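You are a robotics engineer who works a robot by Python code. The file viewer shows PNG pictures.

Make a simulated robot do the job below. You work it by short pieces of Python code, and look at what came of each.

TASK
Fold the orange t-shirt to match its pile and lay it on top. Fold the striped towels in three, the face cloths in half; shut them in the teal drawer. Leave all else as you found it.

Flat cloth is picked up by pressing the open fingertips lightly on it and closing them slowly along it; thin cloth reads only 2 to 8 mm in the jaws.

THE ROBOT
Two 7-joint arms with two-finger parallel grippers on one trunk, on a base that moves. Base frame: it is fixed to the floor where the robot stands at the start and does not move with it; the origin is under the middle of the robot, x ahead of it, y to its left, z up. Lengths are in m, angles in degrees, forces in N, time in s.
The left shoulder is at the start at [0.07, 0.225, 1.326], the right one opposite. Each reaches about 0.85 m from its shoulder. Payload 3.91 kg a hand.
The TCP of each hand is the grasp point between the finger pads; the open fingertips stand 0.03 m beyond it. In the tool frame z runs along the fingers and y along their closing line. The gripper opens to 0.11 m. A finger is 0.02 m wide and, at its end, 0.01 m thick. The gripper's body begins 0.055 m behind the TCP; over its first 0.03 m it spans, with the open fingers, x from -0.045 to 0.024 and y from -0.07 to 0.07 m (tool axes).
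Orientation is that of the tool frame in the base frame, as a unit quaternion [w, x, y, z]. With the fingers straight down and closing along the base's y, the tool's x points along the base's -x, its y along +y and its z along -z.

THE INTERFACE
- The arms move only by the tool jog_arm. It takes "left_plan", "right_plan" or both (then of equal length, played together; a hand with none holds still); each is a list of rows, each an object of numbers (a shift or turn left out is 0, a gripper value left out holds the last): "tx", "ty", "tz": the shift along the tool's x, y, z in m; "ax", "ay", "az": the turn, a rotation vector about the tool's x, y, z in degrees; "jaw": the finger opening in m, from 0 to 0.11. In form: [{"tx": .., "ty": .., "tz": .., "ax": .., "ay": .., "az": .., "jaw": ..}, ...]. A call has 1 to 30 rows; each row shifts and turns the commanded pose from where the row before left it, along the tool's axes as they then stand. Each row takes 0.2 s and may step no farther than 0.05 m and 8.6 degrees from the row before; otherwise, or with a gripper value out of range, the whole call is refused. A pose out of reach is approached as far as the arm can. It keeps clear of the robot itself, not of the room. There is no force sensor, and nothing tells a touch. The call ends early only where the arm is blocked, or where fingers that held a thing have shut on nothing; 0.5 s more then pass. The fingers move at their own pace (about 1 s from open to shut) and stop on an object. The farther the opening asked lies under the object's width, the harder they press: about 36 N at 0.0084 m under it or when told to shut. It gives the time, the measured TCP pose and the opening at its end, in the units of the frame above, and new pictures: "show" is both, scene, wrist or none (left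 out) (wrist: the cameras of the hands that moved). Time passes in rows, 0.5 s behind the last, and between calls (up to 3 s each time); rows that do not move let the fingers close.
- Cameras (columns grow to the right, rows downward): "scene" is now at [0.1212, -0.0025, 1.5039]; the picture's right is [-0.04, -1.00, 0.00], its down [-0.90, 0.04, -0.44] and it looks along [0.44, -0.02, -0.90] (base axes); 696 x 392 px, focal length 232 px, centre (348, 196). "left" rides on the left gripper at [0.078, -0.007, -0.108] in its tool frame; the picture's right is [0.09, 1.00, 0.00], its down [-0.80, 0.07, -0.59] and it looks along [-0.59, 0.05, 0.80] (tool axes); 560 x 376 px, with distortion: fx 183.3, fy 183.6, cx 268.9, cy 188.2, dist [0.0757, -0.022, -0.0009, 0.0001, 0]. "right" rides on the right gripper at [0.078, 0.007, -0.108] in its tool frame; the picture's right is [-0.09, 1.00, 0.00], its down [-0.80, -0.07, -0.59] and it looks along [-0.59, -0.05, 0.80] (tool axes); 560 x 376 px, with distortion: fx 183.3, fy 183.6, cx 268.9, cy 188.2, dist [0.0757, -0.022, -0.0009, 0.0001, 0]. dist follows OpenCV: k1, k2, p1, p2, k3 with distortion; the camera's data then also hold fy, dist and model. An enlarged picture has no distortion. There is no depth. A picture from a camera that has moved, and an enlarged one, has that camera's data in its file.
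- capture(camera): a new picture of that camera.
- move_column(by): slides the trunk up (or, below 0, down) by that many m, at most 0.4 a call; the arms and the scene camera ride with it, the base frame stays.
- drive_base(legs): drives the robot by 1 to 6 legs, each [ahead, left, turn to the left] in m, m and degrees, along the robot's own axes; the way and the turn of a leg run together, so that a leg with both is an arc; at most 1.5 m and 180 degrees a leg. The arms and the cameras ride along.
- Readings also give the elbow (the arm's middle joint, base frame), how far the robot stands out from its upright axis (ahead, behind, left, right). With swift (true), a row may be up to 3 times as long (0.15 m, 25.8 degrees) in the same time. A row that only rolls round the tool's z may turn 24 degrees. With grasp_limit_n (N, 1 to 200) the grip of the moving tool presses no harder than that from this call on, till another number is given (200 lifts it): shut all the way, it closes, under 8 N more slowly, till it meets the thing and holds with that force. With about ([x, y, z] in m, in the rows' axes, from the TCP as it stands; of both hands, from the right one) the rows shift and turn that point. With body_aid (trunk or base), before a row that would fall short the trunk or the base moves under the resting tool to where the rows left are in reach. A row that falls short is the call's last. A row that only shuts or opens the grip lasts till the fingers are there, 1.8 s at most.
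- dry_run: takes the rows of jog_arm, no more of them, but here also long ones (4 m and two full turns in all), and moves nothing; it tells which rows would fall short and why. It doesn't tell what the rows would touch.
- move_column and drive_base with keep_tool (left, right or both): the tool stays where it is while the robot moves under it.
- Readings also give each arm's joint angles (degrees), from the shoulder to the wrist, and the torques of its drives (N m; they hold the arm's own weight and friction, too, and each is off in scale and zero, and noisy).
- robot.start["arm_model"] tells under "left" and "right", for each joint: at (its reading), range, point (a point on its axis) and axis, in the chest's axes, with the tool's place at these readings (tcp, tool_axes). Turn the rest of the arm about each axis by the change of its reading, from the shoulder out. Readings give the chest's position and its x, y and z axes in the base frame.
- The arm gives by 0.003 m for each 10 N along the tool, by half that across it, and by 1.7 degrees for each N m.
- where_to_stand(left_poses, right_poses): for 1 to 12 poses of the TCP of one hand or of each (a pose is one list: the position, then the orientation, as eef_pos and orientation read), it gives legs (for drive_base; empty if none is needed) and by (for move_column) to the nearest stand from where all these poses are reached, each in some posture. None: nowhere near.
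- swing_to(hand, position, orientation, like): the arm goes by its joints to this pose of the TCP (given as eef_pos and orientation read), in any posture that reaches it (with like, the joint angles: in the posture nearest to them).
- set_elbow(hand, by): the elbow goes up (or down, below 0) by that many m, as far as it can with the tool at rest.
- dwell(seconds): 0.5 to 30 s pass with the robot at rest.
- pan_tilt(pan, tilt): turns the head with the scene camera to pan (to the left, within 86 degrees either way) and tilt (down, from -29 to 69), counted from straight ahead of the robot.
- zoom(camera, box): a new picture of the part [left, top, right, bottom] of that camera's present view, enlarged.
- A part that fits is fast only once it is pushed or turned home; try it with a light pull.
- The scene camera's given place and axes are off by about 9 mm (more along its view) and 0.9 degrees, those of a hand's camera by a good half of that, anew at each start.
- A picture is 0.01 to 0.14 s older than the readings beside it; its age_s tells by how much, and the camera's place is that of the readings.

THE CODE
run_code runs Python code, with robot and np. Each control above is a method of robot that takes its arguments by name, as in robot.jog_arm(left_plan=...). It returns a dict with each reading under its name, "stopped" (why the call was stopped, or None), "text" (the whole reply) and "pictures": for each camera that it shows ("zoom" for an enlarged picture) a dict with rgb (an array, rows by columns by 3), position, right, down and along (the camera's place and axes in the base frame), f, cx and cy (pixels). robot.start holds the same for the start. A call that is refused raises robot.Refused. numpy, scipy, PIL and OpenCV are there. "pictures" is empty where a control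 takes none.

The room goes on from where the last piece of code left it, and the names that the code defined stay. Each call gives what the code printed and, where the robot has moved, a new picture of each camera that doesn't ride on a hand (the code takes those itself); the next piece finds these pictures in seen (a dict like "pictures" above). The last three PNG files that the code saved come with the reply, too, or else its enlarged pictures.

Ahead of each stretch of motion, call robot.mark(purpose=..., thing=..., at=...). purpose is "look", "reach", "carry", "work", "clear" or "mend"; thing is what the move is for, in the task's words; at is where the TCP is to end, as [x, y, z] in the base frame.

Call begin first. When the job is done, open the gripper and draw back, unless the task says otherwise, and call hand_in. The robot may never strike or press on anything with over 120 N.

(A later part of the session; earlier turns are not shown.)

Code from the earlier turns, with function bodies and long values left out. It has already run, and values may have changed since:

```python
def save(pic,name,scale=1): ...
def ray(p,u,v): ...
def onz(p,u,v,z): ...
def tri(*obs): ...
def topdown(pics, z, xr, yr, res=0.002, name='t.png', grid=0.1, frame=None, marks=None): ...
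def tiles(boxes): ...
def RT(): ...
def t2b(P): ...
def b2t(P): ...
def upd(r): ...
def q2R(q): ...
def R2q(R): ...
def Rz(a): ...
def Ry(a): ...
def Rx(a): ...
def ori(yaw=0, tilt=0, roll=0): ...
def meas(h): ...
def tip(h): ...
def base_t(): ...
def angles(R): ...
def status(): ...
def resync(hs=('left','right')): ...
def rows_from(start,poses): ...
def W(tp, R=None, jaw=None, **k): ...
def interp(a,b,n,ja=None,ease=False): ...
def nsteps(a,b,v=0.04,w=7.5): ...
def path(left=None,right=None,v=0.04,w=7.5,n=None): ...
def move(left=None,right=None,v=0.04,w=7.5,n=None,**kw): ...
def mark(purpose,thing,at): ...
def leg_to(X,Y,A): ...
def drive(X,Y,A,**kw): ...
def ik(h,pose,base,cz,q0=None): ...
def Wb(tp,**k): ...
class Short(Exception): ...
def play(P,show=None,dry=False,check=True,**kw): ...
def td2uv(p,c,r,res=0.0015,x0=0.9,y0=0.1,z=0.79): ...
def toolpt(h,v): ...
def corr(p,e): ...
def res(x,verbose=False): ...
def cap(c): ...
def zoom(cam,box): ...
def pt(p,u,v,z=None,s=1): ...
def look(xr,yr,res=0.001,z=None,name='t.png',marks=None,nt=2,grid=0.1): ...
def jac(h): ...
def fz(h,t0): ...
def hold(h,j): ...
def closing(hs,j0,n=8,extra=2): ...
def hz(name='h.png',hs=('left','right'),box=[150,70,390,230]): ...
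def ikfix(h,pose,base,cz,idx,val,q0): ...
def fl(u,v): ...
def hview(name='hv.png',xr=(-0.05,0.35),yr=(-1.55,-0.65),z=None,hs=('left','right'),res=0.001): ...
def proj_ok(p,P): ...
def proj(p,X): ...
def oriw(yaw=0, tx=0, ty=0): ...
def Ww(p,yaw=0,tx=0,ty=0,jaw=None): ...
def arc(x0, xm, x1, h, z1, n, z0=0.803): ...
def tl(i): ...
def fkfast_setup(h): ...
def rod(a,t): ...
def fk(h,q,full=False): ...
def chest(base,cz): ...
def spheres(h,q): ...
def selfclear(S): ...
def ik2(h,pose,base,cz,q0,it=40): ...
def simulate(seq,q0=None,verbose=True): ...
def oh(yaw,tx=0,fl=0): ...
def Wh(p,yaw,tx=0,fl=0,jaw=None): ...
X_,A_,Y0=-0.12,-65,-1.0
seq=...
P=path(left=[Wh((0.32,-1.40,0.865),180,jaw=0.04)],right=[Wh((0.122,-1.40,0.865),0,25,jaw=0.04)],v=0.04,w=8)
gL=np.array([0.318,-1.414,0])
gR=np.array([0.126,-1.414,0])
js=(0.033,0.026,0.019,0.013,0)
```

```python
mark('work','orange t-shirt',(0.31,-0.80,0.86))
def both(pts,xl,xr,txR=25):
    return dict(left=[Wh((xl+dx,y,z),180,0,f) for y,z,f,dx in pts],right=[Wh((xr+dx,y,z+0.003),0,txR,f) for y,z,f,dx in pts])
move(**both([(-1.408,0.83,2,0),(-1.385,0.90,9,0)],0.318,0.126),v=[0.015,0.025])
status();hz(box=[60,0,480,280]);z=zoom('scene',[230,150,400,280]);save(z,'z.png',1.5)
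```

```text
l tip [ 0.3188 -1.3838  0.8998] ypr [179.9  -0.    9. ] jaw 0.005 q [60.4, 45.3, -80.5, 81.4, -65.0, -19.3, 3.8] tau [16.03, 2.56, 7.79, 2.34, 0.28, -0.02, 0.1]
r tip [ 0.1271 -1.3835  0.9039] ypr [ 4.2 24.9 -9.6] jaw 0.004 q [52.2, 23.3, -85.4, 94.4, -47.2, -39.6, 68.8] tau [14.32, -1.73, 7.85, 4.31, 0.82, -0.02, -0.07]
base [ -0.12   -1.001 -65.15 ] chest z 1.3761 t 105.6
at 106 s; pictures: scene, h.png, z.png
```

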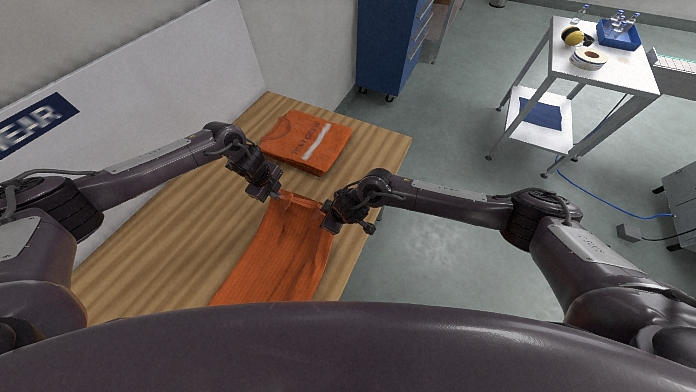

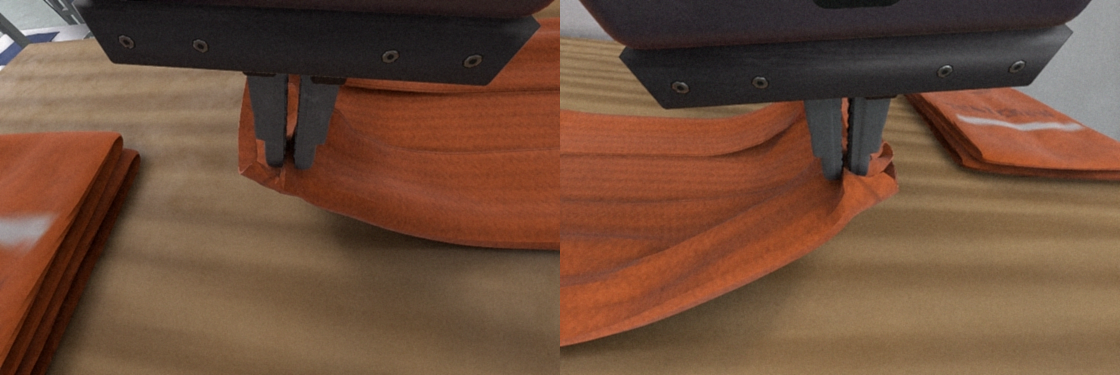

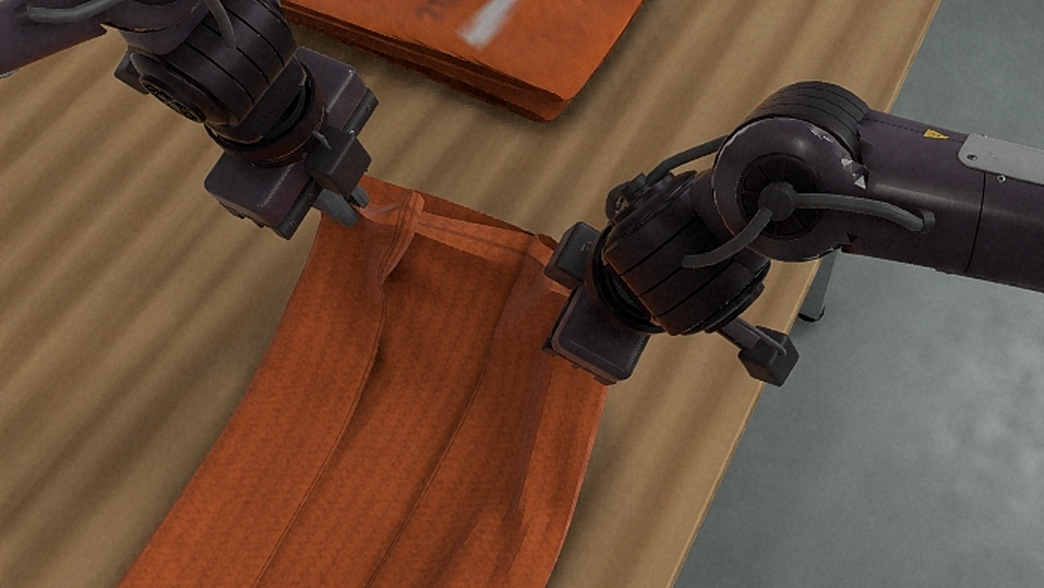

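```python
move(**both([(-1.345,0.955,17,0),(-1.312,0.988,24,-0.001)],0.318,0.126),v=0.025)
bx,by,ba=base_t();drive(bx-0.012,by+0.415,ba);status()
pics=look((0.0,0.5),(-1.4,-0.6),res=0.001);hz(box=[0,0,560,376])
```

```text
base [ -0.136  -0.584 -65.25 ]
l tip [ 0.3038 -0.8923  0.9882] ypr [-180.   -0.   24.] jaw 0.005 q [54.8, 75.1, -75.1, 117.3, -51.5, -20.8, 6.0] tau [10.5, 5.01, 7.94, 2.1, 0.69, -0.12, 0.18]
r tip [ 0.1122 -0.8936  0.9915] ypr [ 10.8  22.8 -25.9] jaw 0.004 q [49.3, 12.0, -80.8, 109.2, -79.6, -68.7, 97.6] tau [12.64, -2.96, 7.01, 4.45, 0.56, -0.4, -0.12]
base [ -0.136  -0.584 -65.25 ] chest z 1.3763 t 111.1
at 111 s; pictures: scene, t.png, h.png
```

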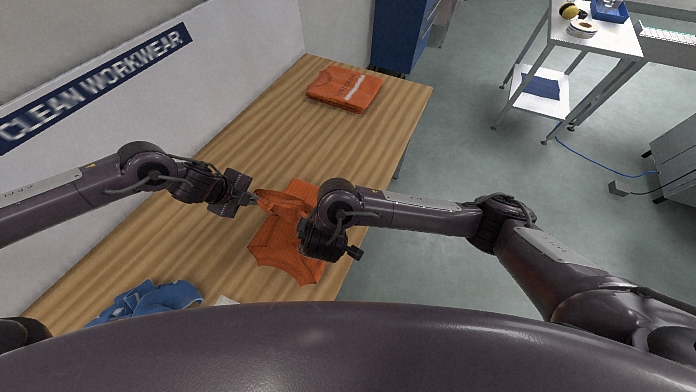

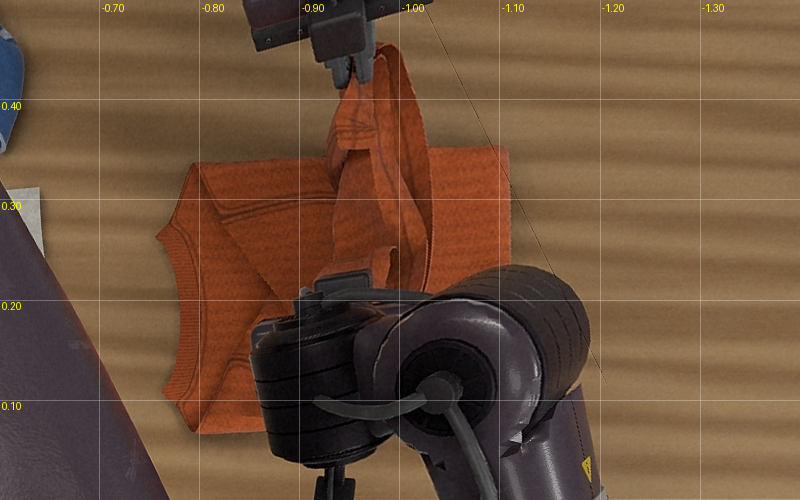

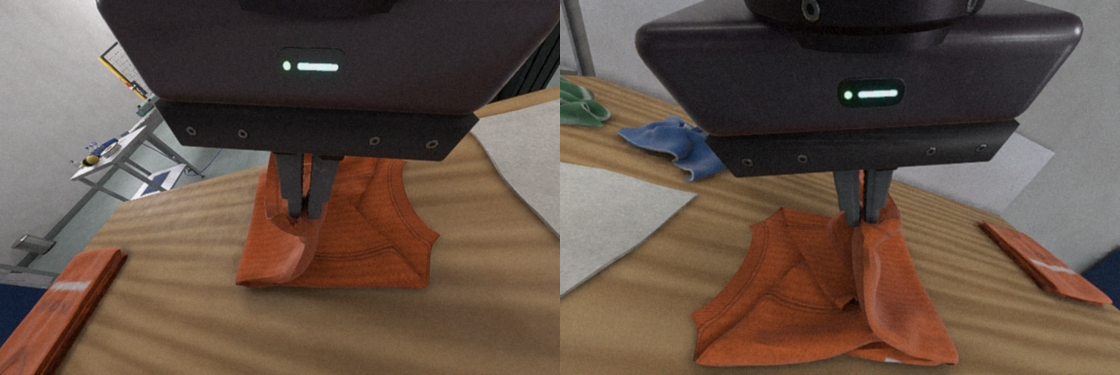

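```python
P=path(**both([(-0.868,0.93,30,-0.016),(-0.84,0.878,35,-0.017),(-0.826,0.84,38,-0.018)],0.318,0.126),v=0.022)
play(P);status()
pics=look((0.0,0.5),(-1.4,-0.6),res=0.001,z=0.82);hz(box=[60,0,480,280])
```

```text
l tip [ 0.3002 -0.8277  0.8393] ypr [180.   -0.1  37.7] jaw 0.005 q [28.8, 74.9, -89.9, 105.4, 6.2, -15.5, -23.7] tau [6.89, 8.24, 5.17, 3.51, 1.04, 0.28, 0.15]
r tip [ 0.1073 -0.8278  0.8437] ypr [ 15.9  19.5 -40.7] jaw 0.004 q [54.5, -6.2, -125.3, 88.4, -36.7, -78.0, 93.0] tau [9.98, -4.66, 6.35, 3.86, 0.39, -0.66, -0.08]
base [ -0.136  -0.584 -65.25 ] chest z 1.3763 t 114.3
at 115 s; pictures: scene, t.png, h.png
```

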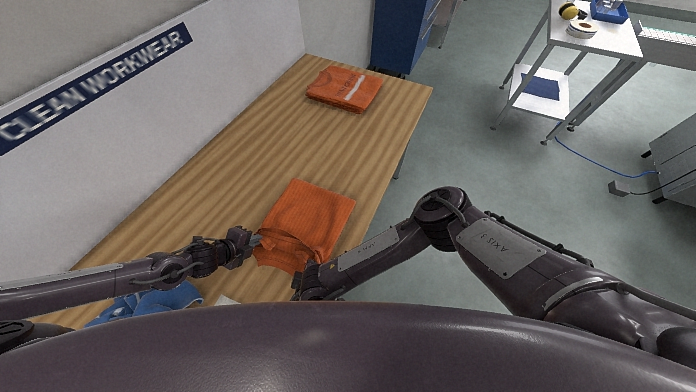

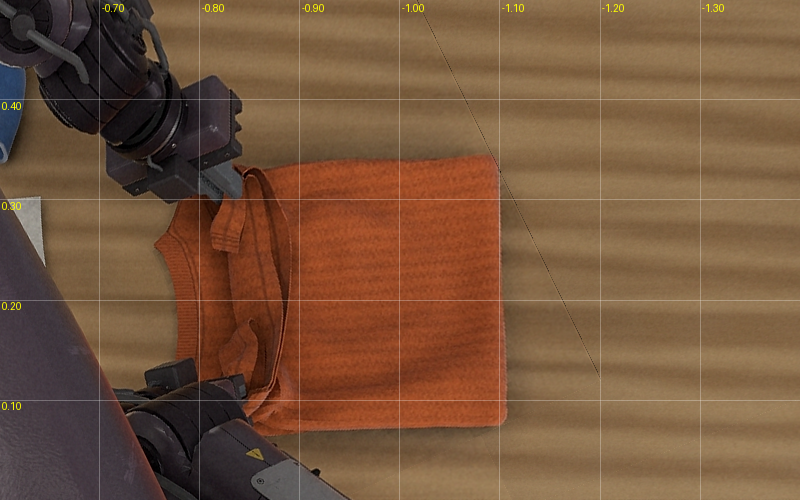

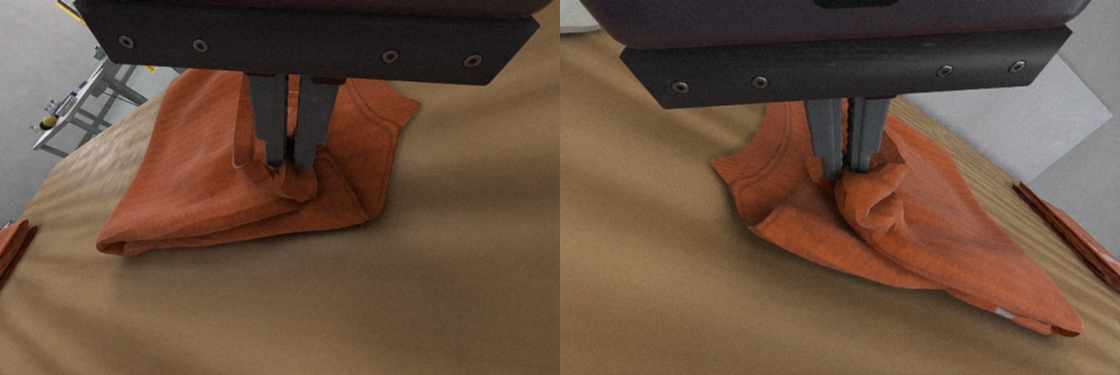

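```python
mark('clear','orange t-shirt',(0.29,-0.90,0.90))
play({h:[hold(h,0.026)] for h in('left','right')},check=False)
P=path(left=[Wh((0.298,-0.822,0.868),180,0,30,jaw=0.026),Wh((0.285,-0.905,0.872),180,0,12,jaw=0.012)],right=[Wh((0.108,-0.822,0.872),0,25,30,jaw=0.026),Wh((0.125,-0.905,0.875),0,25,12,jaw=0.012)],v=0.025)
play(P);status()
pics=look((0.0,0.5),(-1.4,-0.6),res=0.001,z=0.825);hz(box=[60,0,480,280])
ZL=zoom('left',[60,0,480,280]);ZR=zoom('right',[60,0,480,280]);ZS=zoom('scene',[235,170,375,285]);save(ZS,'z.png',1.5)
```

```text
l tip [ 0.2849 -0.9073  0.8715] ypr [-179.9   -0.    12. ] jaw 0.0119 q [51.6, 55.1, -80.9, 95.3, -54.9, -24.4, 3.7] tau [12.11, 4.75, 7.25, 3.49, 0.53, 0.01, 0.1]
r tip [ 0.1236 -0.908   0.8743] ypr [  5.4  24.5 -13.1] jaw 0.0119 q [66.9, 12.0, -112.7, 94.9, -36.5, -40.4, 89.1] tau [14.58, -1.3, 7.86, 3.18, 0.84, -0.16, -0.11]
base [ -0.136  -0.584 -65.25 ] chest z 1.3761 t 118.3
at 118 s; pictures: scene, t.png, h.png, z.png
```

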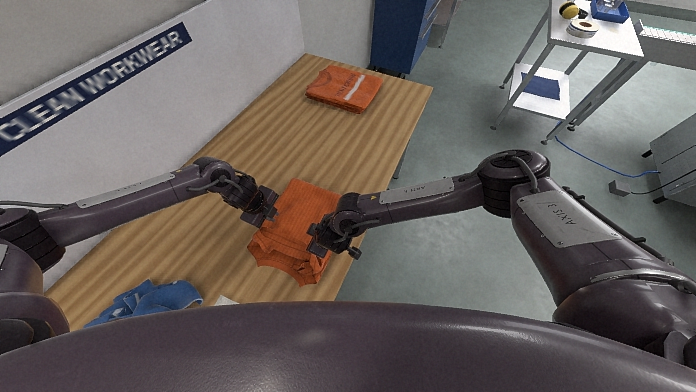

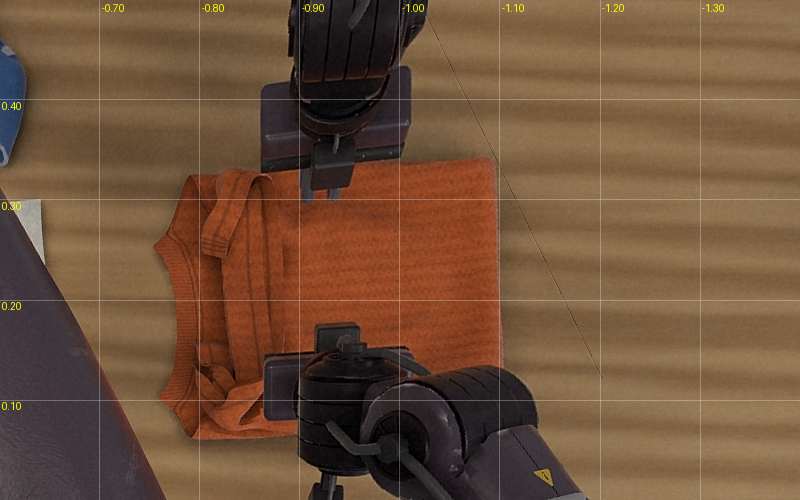

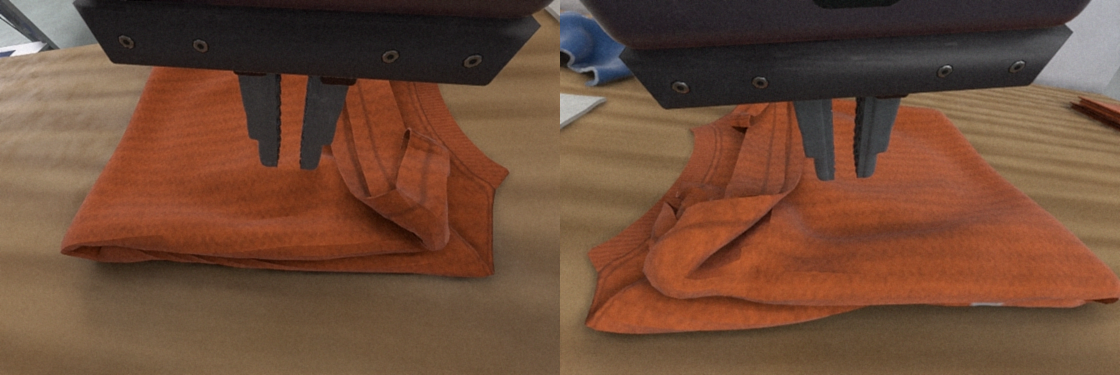

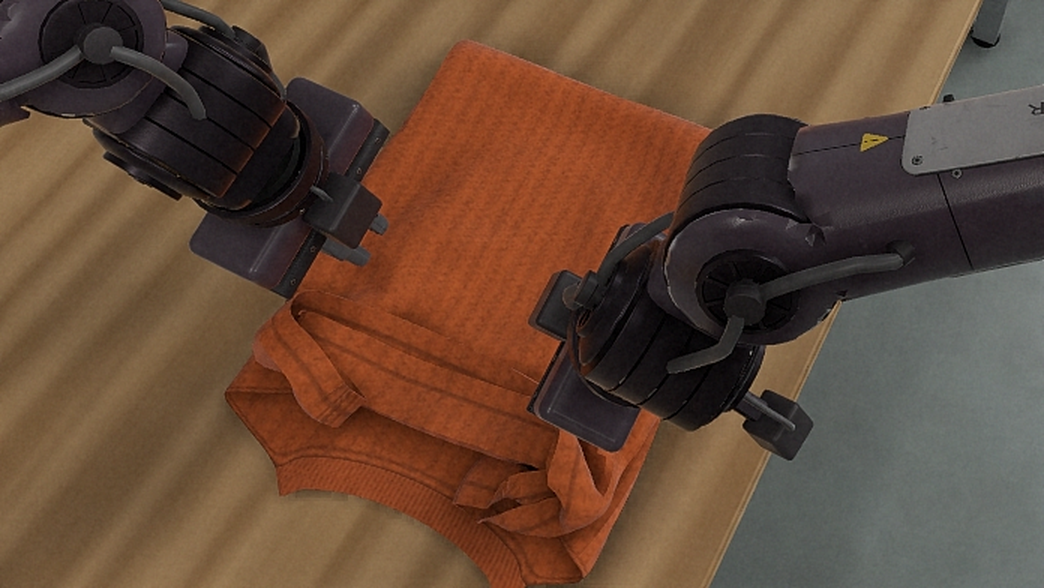

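```python
mark('work','orange t-shirt',(0.285,-0.76,0.86))
P=path(left=[Wh((0.285,-0.908,0.826),180,0,0),Wh((0.285,-0.885,0.820),180,0,-4),Wh((0.285,-0.785,0.820),180,0,0),Wh((0.285,-0.770,0.835),180,0,5),Wh((0.29,-0.80,0.885),180,0,5)],
       right=[Wh((0.128,-0.908,0.829),0,25,0),Wh((0.128,-0.885,0.823),0,25,-4),Wh((0.128,-0.785,0.823),0,25,0),Wh((0.128,-0.770,0.838),0,25,5),Wh((0.125,-0.80,0.888),0,25,5)],v=[0.025,0.015,0.018,0.02,0.03])
play(P);status()
pics=look((0.0,0.5),(-1.4,-0.6),res=0.001,z=0.82);hz(box=[60,0,480,280])
ZS=zoom('scene',[235,170,375,285]);save(ZS,'z.png',1.5)
```

```text
l tip [ 0.2907 -0.8014  0.8844] ypr [-179.9   -0.1    4.9] jaw 0.0119 q [47.6, 68.0, -80.1, 108.8, -60.1, -24.4, 7.2] tau [9.49, 5.09, 6.53, 2.9, 0.1, -0.04, 0.17]
r tip [ 0.1248 -0.8019  0.8878] ypr [ 2.3 25.1 -5.2] jaw 0.0119 q [59.5, 7.8, -107.7, 100.2, -44.0, -45.9, 96.9] tau [11.67, -2.73, 7.42, 3.71, 0.81, -0.1, -0.08]
base [ -0.136  -0.584 -65.25 ] chest z 1.3762 t 121.7
at 122 s; pictures: scene, t.png, h.png, z.png
```

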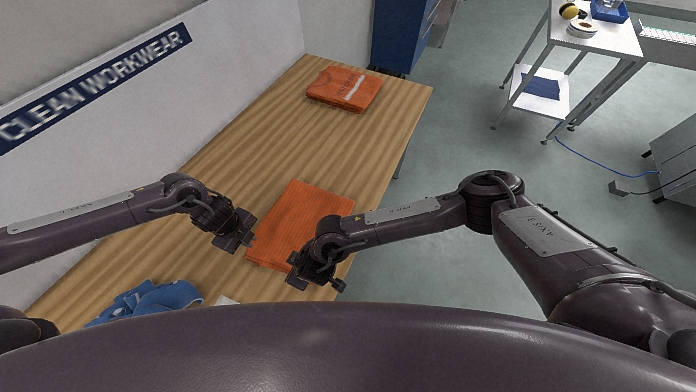

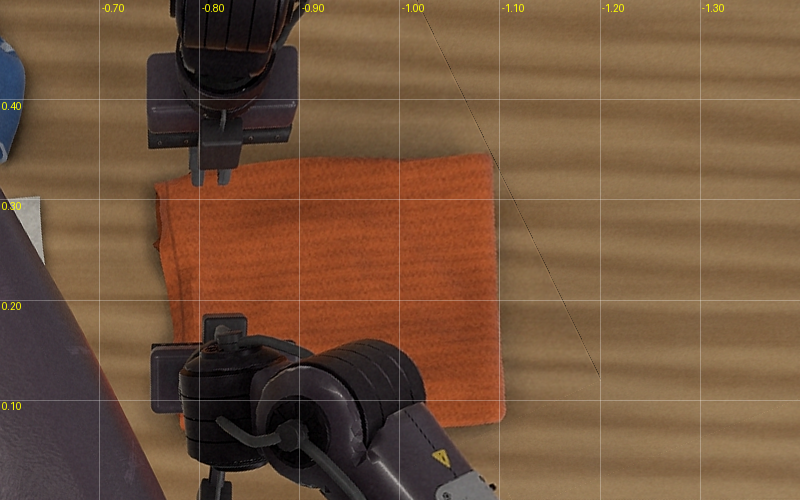

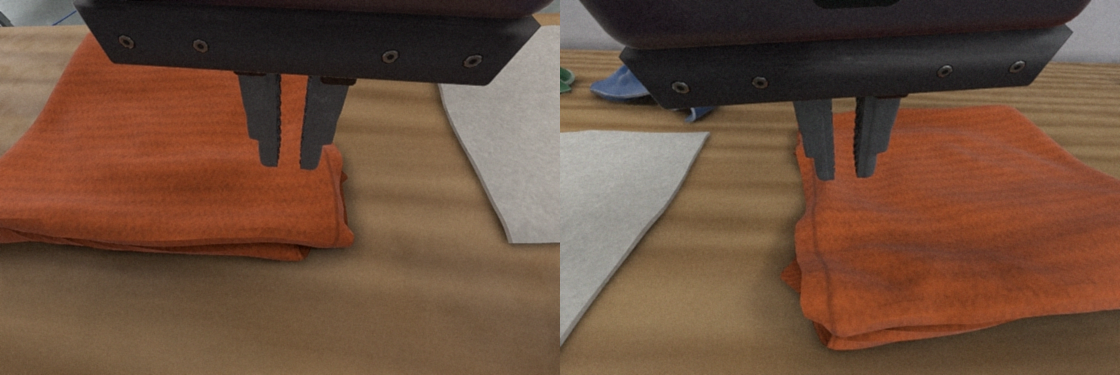

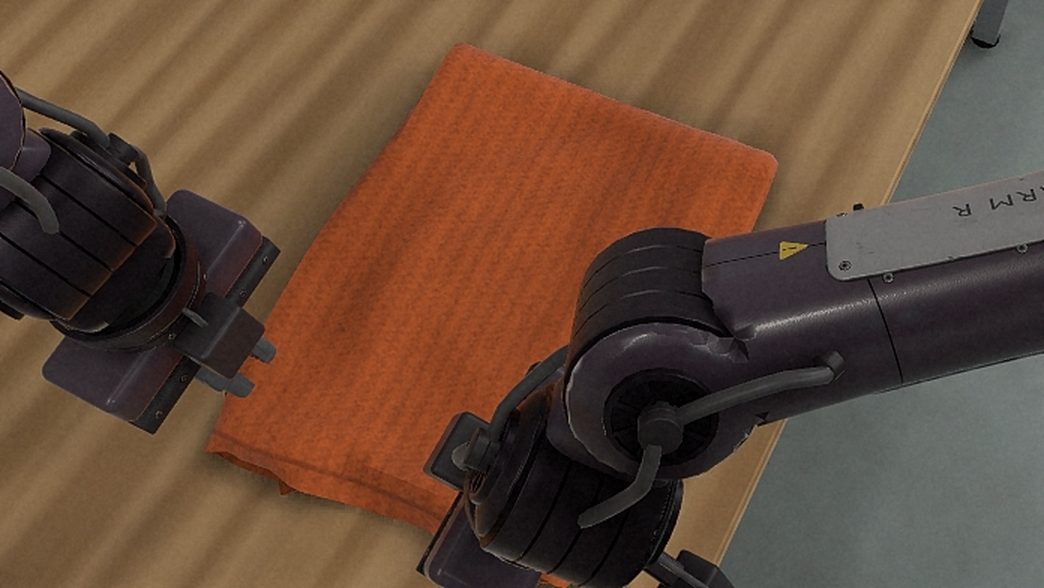

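```python
def pair(mid,az,fl,sep=0.19,txR=25,txL=0,jaw=None):
    # hands' midpoint; az: rotation about vertical from the pick-up stance; returns (L,R)
    Q=Rz(az);mid=np.array(mid,float)
    return W(mid+Q@[sep/2,0,0],R=Q@oh(180,txL,fl),jaw=jaw),W(mid+Q@[-sep/2,0,0.003],R=Q@oh(0,txR,fl),jaw=jaw)
B1=(-0.13,-0.70,-65);B2=(-0.2,-1.69,0)
seq=[(B1,1.376,*pair(m,a,f)) for m,a,f in(((0.21,-1.075,0.807),-3,-10),((0.21,-1.07,0.9),0,5),((0.19,-1.09,1.05),8,28),((0.14,-1.16,1.18),18,45),((0.10,-1.20,1.25),25,52))]
seq+=[(B2,1.376,*pair(m,90,f)) for m,f in(((0.35,-1.69,1.25),52),((0.62,-1.713,1.22),55),((0.45,-1.713,1.03),52),((0.27,-1.713,0.87),48))]
print(simulate(seq)[0])
```

```text
[ 61  14 -89  29 -72 -11 -14] e0.000 self0.085 body0.08 | [  57   17 -103   73  -35   -9   77] e0.000 self0.089 body0.08 arms0.144
[ 64  44 -86  80 -68 -16   7] e0.000 self0.081 body0.15 | [ 63  22 -99  94 -44 -30  81] e0.000 self0.078 body0.10 arms0.144
[ 68  64 -77 116 -62 -25  25] e0.000 self0.075 body0.19 | [ 78  27 -94 116 -63 -44  89] e0.000 self0.066 body0.12 arms0.144
[ 94  53 -89 125 -71 -35  59] e0.000 self0.075 body0.17 | [ 90  49 -88 128 -56 -37  64] e0.000 self0.075 body0.15 arms0.144
[ 127   30 -113  123  -71  -27   91] e0.000 self0.079 body0.11 | [ 94  64 -84 128 -48 -22  44] e0.000 self0.080 body0.17 arms0.144
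[ 128   31 -114  124  -70  -27   91] e0.000 self0.079 body0.12 | [ 93  63 -83 128 -48 -23  45] e0.000 self0.080 body0.17 arms0.144
[ 101   11 -109   55  -43  -20   43] e0.000 self0.081 body0.09 | [ 89  31 -88  59 -32   0  15] e0.000 self0.092 body0.13 arms0.144
[  84   27 -110   92  -35  -51   47] e0.000 self0.058 body0.12 | [ 67  51 -94  95 -10 -18  11] e0.000 self0.080 body0.16 arms0.144
[  68   25 -130  100    0  -69   36] e0.000 self0.035 body0.11 | [  40   55 -101  102   19  -21   -9] e0.000 self0.077 body0.17 arms0.144
[0.    0.035 0.08  0.144]
at 122 s; pictures: none, as the robot has not moved
```

```python
mark('reach','orange t-shirt',(0.305,-1.069,0.837))
drive(*B1)
gL=np.array([0.305,-1.069,0]);gR=np.array([0.115,-1.081,0])
move(left=[Wh(gL+[0,0,0.855],180,0,-10,jaw=0.05)],right=[Wh(gR+[0,0,0.858],0,25,-10,jaw=0.05)],v=0.035)
status();hz(box=[100,20,440,250]);hview(xr=(0,0.45),yr=(-1.3,-0.8),z=0.812)
pics=look((0.0,0.5),(-1.4,-0.6),res=0.001,z=0.812)
```

```text
base [ -0.128  -0.699 -64.75 ]
l tip [ 0.3046 -1.0695  0.8551] ypr [179.8  -0.   -9.9] jaw 0.0498 q [65.9, 24.3, -91.8, 50.8, -76.7, -9.6, 1.2] tau [17.56, 1.56, 5.53, 1.25, -0.36, 0.0, 0.13]
r tip [ 0.1161 -1.0807  0.858 ] ypr [-4.7 24.9 11. ] jaw 0.0498 q [64.5, 20.5, -104.2, 80.8, -38.6, -6.6, 80.2] tau [15.92, -0.97, 7.86, 2.63, 0.78, 0.13, -0.04]
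base [ -0.128  -0.699 -64.75 ] chest z 1.377 t 125.9
at 126 s; pictures: scene, h.png, hv.png, t.png
```

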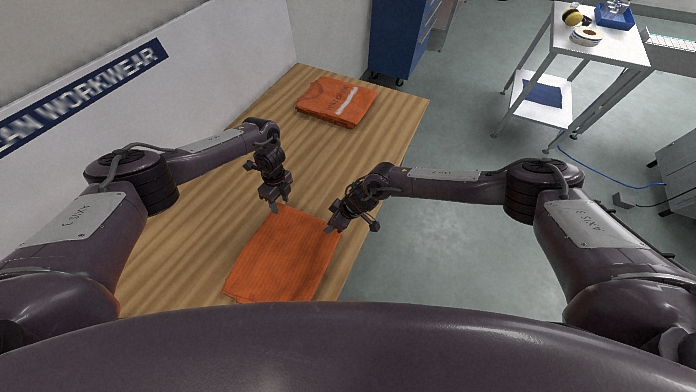

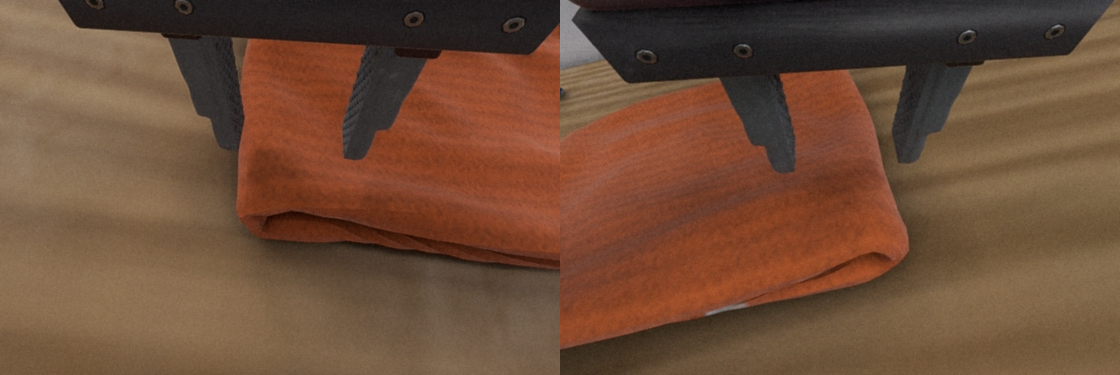

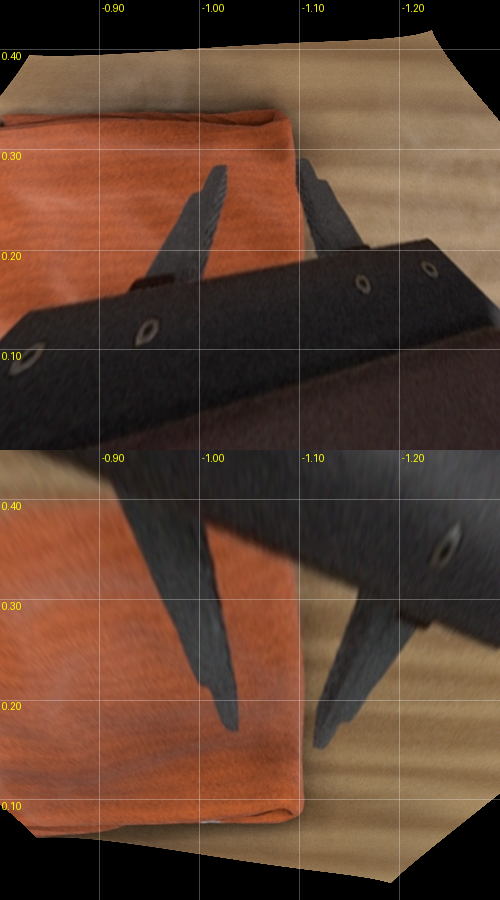

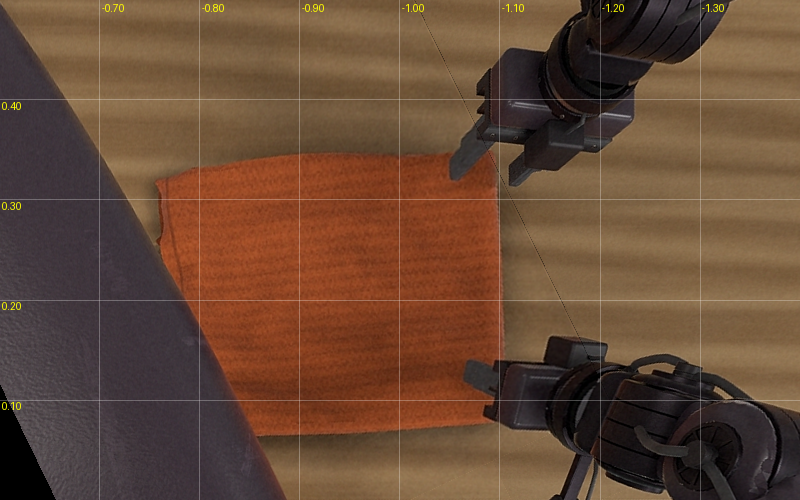

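```python
gL=np.array([0.305,-1.077,0]);gR=np.array([0.115,-1.086,0])
move(left=[Wh(gL+[0,0,0.82],180,0,-10),Wh(gL+[0,0,0.807],180,0,-10)],right=[Wh(gR+[0,0,0.823],0,25,-10),Wh(gR+[0,0,0.810],0,25,-10)],v=[0.02,0.007])
print(tip('left'),tip('right'))
js=(0.041,0.032,0.023,0.015,0)
play({'left':[Wh(gL+[0,0,0.807],180,0,-10,jaw=j) for j in js],'right':[Wh(gR+[0,0,0.810],0,25,-10,jaw=j) for j in js]},check=False)
status();hz()
```

```text
[ 0.3051 -1.0762  0.8079] [ 0.1158 -1.0855  0.8109]
l tip [ 0.3048 -1.0759  0.8095] ypr [179.9  -0.1 -10. ] jaw 0.0073 q [62.4, 15.7, -94.5, 34.4, -71.2, -6.5, -5.8] tau [16.19, 0.15, 3.32, 0.62, -0.02, 0.05, 0.09]
r tip [ 0.1171 -1.0857  0.813 ] ypr [-4.5 25.  11.2] jaw 0.0073 q [60.0, 16.8, -105.4, 71.0, -34.7, -3.8, 75.1] tau [14.0, 0.52, 5.28, 1.23, 0.03, -0.23, -0.09]
base [ -0.128  -0.699 -64.75 ] chest z 1.3771 t 130.2
at 130 s; pictures: scene, h.png
```

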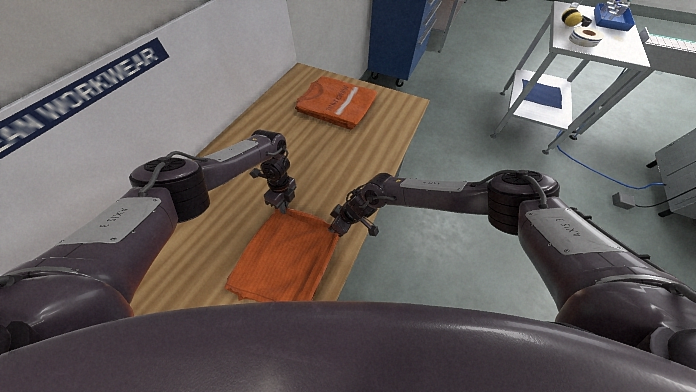

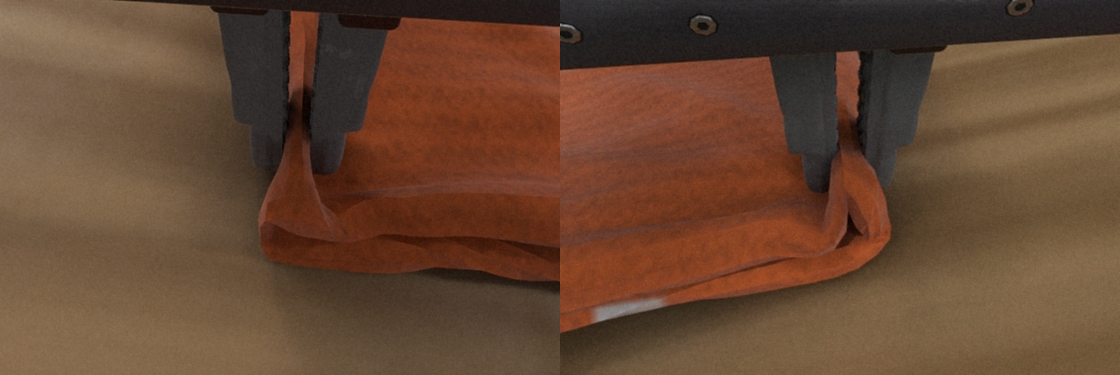

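```python
mark('carry','orange t-shirt',(0.27,-1.713,0.89))
wp=[pair(m,a,f) for m,a,f in(((0.21,-1.078,0.83),-2.7,-7),((0.21,-1.06,0.92),-2,6),((0.205,-1.06,1.05),3,26),((0.17,-1.11,1.17),13,42),((0.105,-1.195,1.245),25,50))]
P=path(left=[w[0] for w in wp],right=[w[1] for w in wp],v=[0.012,0.025,0.035,0.035,0.035])
play(P);status();hz(box=[0,0,560,376]);ZS=zoom('scene',[200,80,500,290]);save(ZS,'z.png',1.5)
```

```text
l tip [ 0.1903 -1.1533  1.2463] ypr [-154.8   -0.2   50.2] jaw 0.0066 q [111.9, 34.5, -95.5, 122.4, -84.2, -31.4, 87.3] tau [14.0, -0.22, 7.87, -2.55, -0.02, -0.95, 0.17]
r tip [ 0.0174 -1.2323  1.249 ] ypr [ 44.7  16.1 -52.8] jaw 0.0066 q [99.7, 63.5, -88.8, 128.7, -48.6, -20.4, 48.5] tau [13.4, -1.14, 9.19, -1.63, 1.42, -0.64, -0.11]
base [ -0.128  -0.699 -64.75 ] chest z 1.376 t 135.5
at 136 s; pictures: scene, h.png, z.png
```

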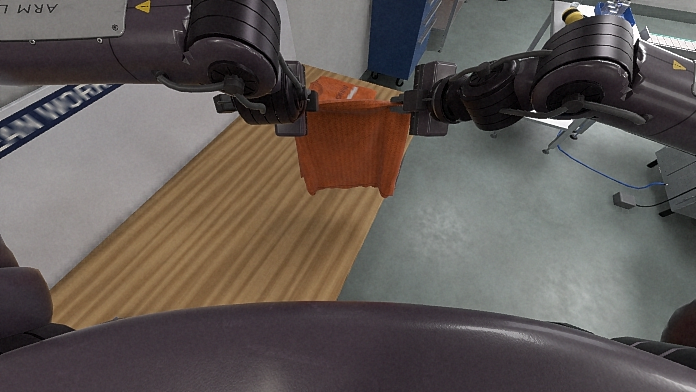

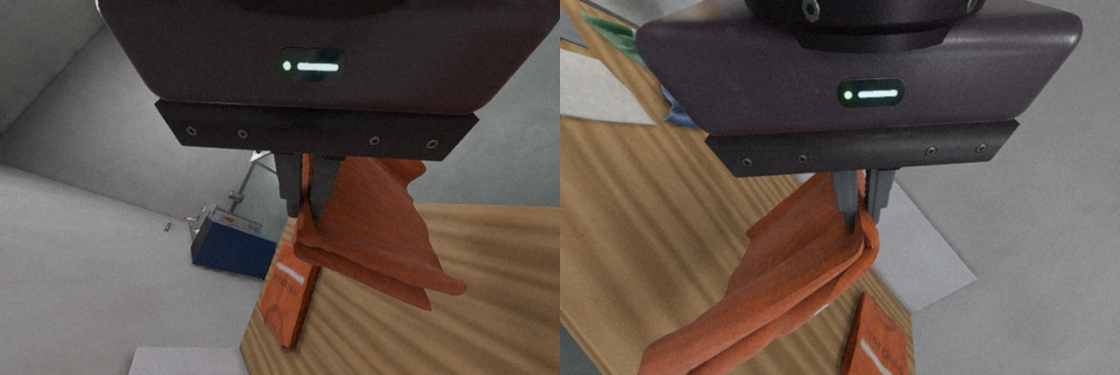

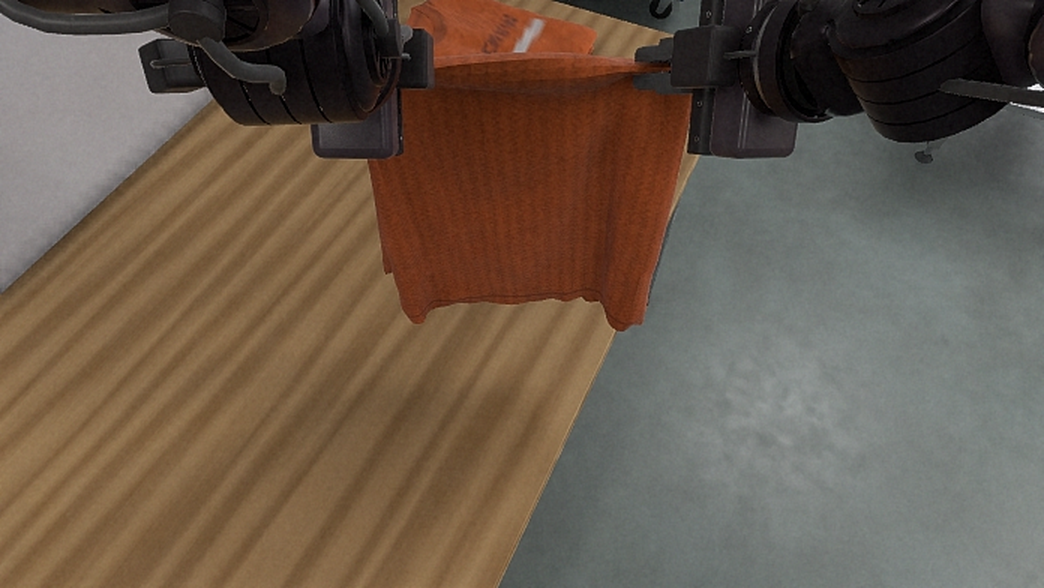

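```python
drive(-0.21,-1.70,0);status()
pics=look((0.1,0.85),(-2.0,-1.4),res=0.001,z=0.835);hz(box=[0,0,560,376])
```

```text
base [-0.207 -1.701  0.55 ]
l tip [ 0.3371 -1.6005  1.2466] ypr [-89.8   0.2  50.3] jaw 0.0066 q [111.8, 34.9, -95.3, 122.7, -83.8, -31.5, 87.0] tau [13.69, -0.2, 7.6, -3.24, 0.08, -0.86, 0.18]
r tip [ 0.337  -1.7902  1.2494] ypr [109.9  16.  -52.9] jaw 0.0066 q [99.6, 63.5, -88.9, 128.7, -48.5, -20.6, 48.3] tau [12.33, -0.03, 8.9, -1.91, 1.55, -0.46, -0.19]
base [-0.207 -1.701  0.55 ] chest z 1.376 t 142.2
at 144 s; pictures: scene, t.png, h.png
```

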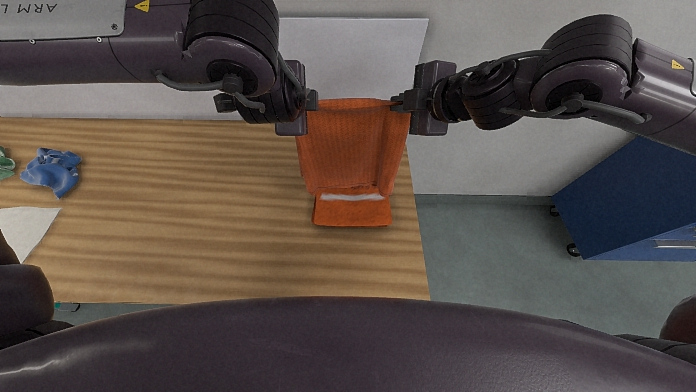

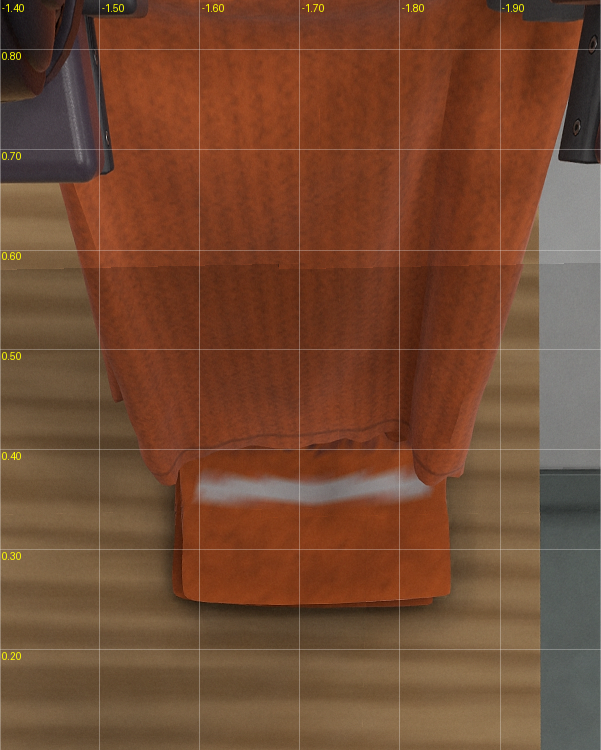

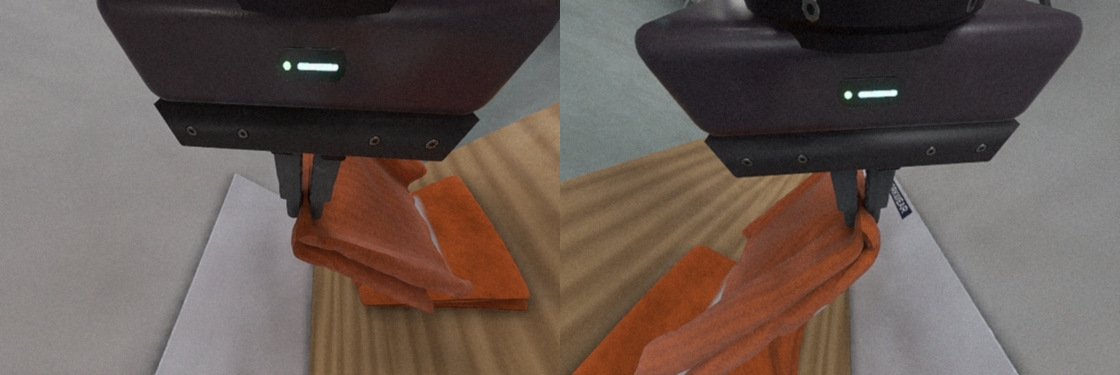

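```python
Yp=-1.717
wp=[pair((x,Yp,z),90,f) for x,z,f in((0.56,1.235,55),(0.655,1.205,58),(0.60,1.165,56),(0.52,1.11,54),(0.43,1.035,52))]
P=path(left=[w[0] for w in wp],right=[w[1] for w in wp],v=[0.04,0.025,0.022,0.022,0.025])
play(P);status();hz(box=[0,0,560,376]);ZS=zoom('scene',[270,110,440,240]);save(ZS,'z.png',1.5)
```

```text
l tip [ 0.4309 -1.6222  1.0348] ypr [-90.1  -0.2  51.8] jaw 0.0066 q [89.0, 26.3, -115.4, 95.6, -37.3, -50.2, 54.8] tau [17.53, 0.9, 8.08, -0.36, 0.78, -0.68, 0.17]
r tip [ 0.4309 -1.8127  1.0382] ypr [109.8  15.3 -54.7] jaw 0.0063 q [72.4, 53.0, -101.0, 99.8, -7.7, -20.3, 14.1] tau [16.08, 1.5, 9.56, 1.37, 1.64, 0.02, -0.12]
base [-0.207 -1.701  0.55 ] chest z 1.377 t 149.5
at 150 s; pictures: scene, h.png, z.png
```

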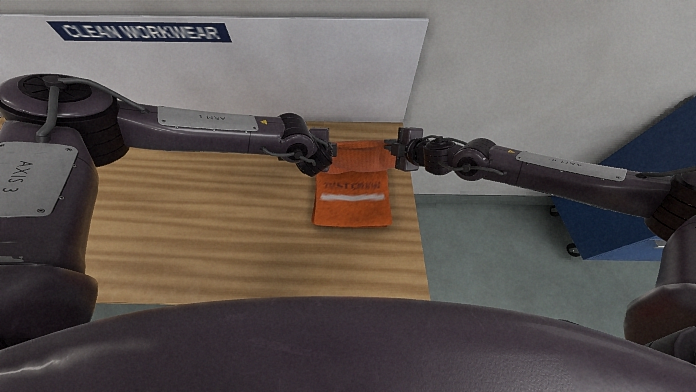

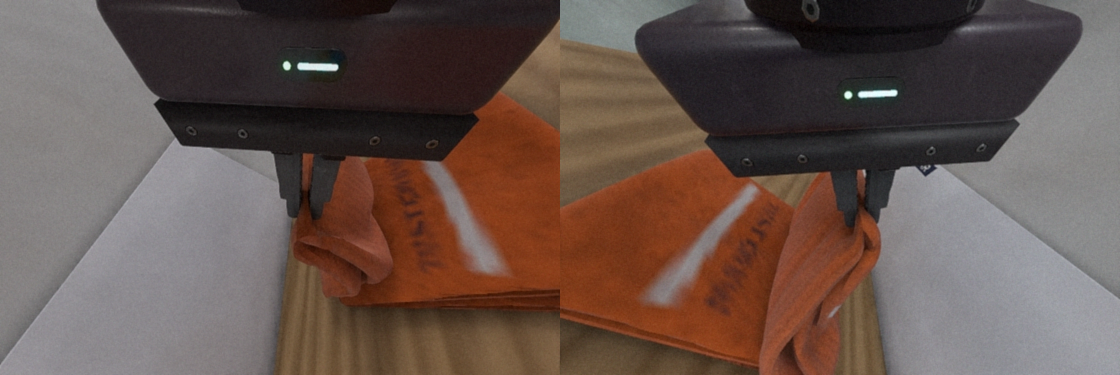

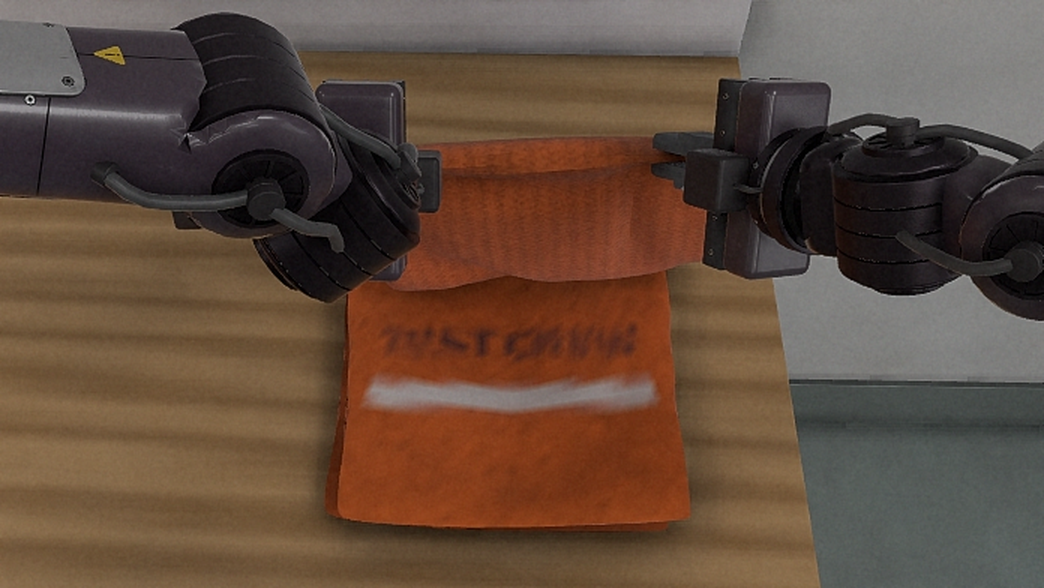

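```python
wp=[pair((x,Yp,z),90,f) for x,z,f in((0.35,0.965,52),(0.295,0.905,50))]
P=path(left=[w[0] for w in wp],right=[w[1] for w in wp],v=0.022)
play(P);status();hz(box=[0,0,560,376]);ZS=zoom('scene',[270,110,440,240]);save(ZS,'z.png',1.5)
pics=look((0.1,0.85),(-2.0,-1.4),res=0.001,z=0.85)
```

```text
l tip [ 0.2959 -1.6217  0.9042] ypr [-89.7  -0.3  50.1] jaw 0.0066 q [78.3, 21.3, -132.5, 102.0, -19.2, -66.9, 56.8] tau [14.67, 0.84, 6.08, 2.28, 0.53, -0.62, 0.23]
r tip [ 0.2955 -1.8129  0.9079] ypr [109.6  15.9 -53. ] jaw 0.0063 q [56.3, 54.1, -114.7, 104.3, 21.1, -24.5, -1.3] tau [11.72, 3.27, 6.85, 3.73, 1.4, 0.14, -0.1]
base [-0.207 -1.701  0.55 ] chest z 1.3759 t 152.0
at 152 s; pictures: scene, h.png, z.png, t.png
```

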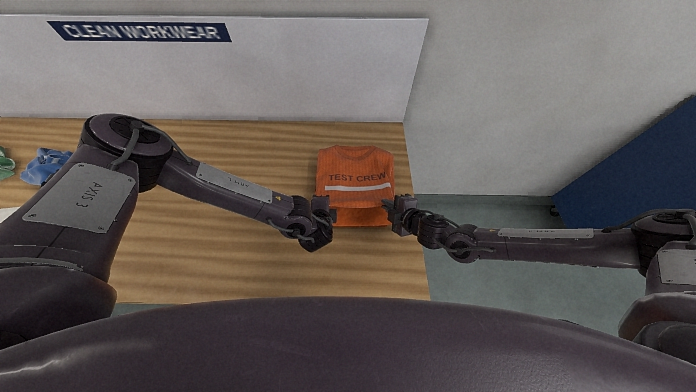

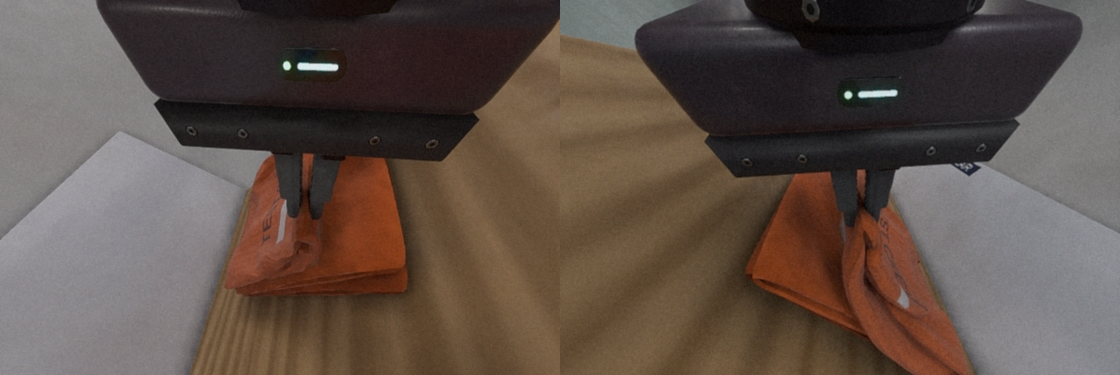

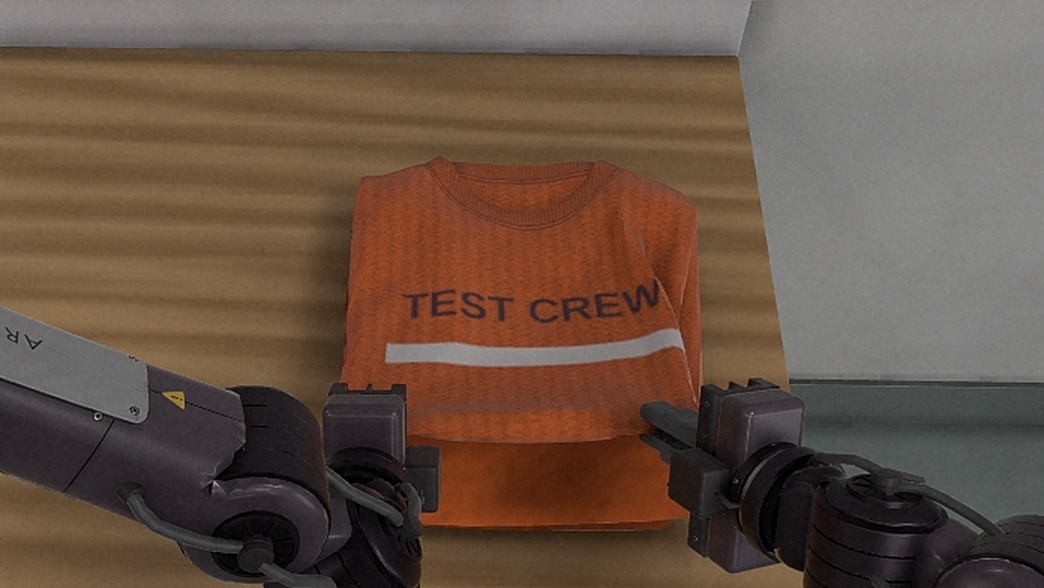

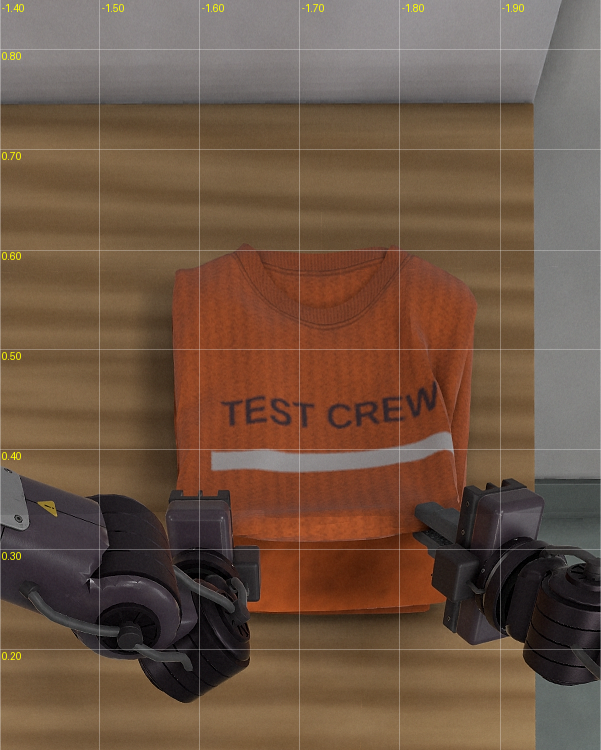

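```python
wp=[pair((x,y,z),90,f) for x,y,z,f in((0.272,-1.714,0.878,48),(0.258,-1.713,0.862,46))]
P=path(left=[w[0] for w in wp],right=[w[1] for w in wp],v=0.015)
play(P);status();hz(box=[60,0,480,280])
pics=look((0.1,0.85),(-2.0,-1.4),res=0.001,z=0.85)
```

```text
l tip [ 0.2589 -1.6185  0.8616] ypr [-90.1  -0.2  46.2] jaw 0.0066 q [74.7, 18.8, -136.5, 100.1, -16.8, -66.1, 58.7] tau [13.0, 0.6, 5.45, 2.82, 0.37, -0.41, 0.23]
r tip [ 0.2593 -1.8085  0.865 ] ypr [108.6  17.1 -49.1] jaw 0.0063 q [51.2, 51.6, -115.8, 101.6, 23.1, -24.3, -1.3] tau [11.03, 3.53, 5.62, 3.94, 1.19, 0.22, -0.06]
base [-0.207 -1.701  0.55 ] chest z 1.3762 t 154.0
at 154 s; pictures: scene, h.png, t.png
```

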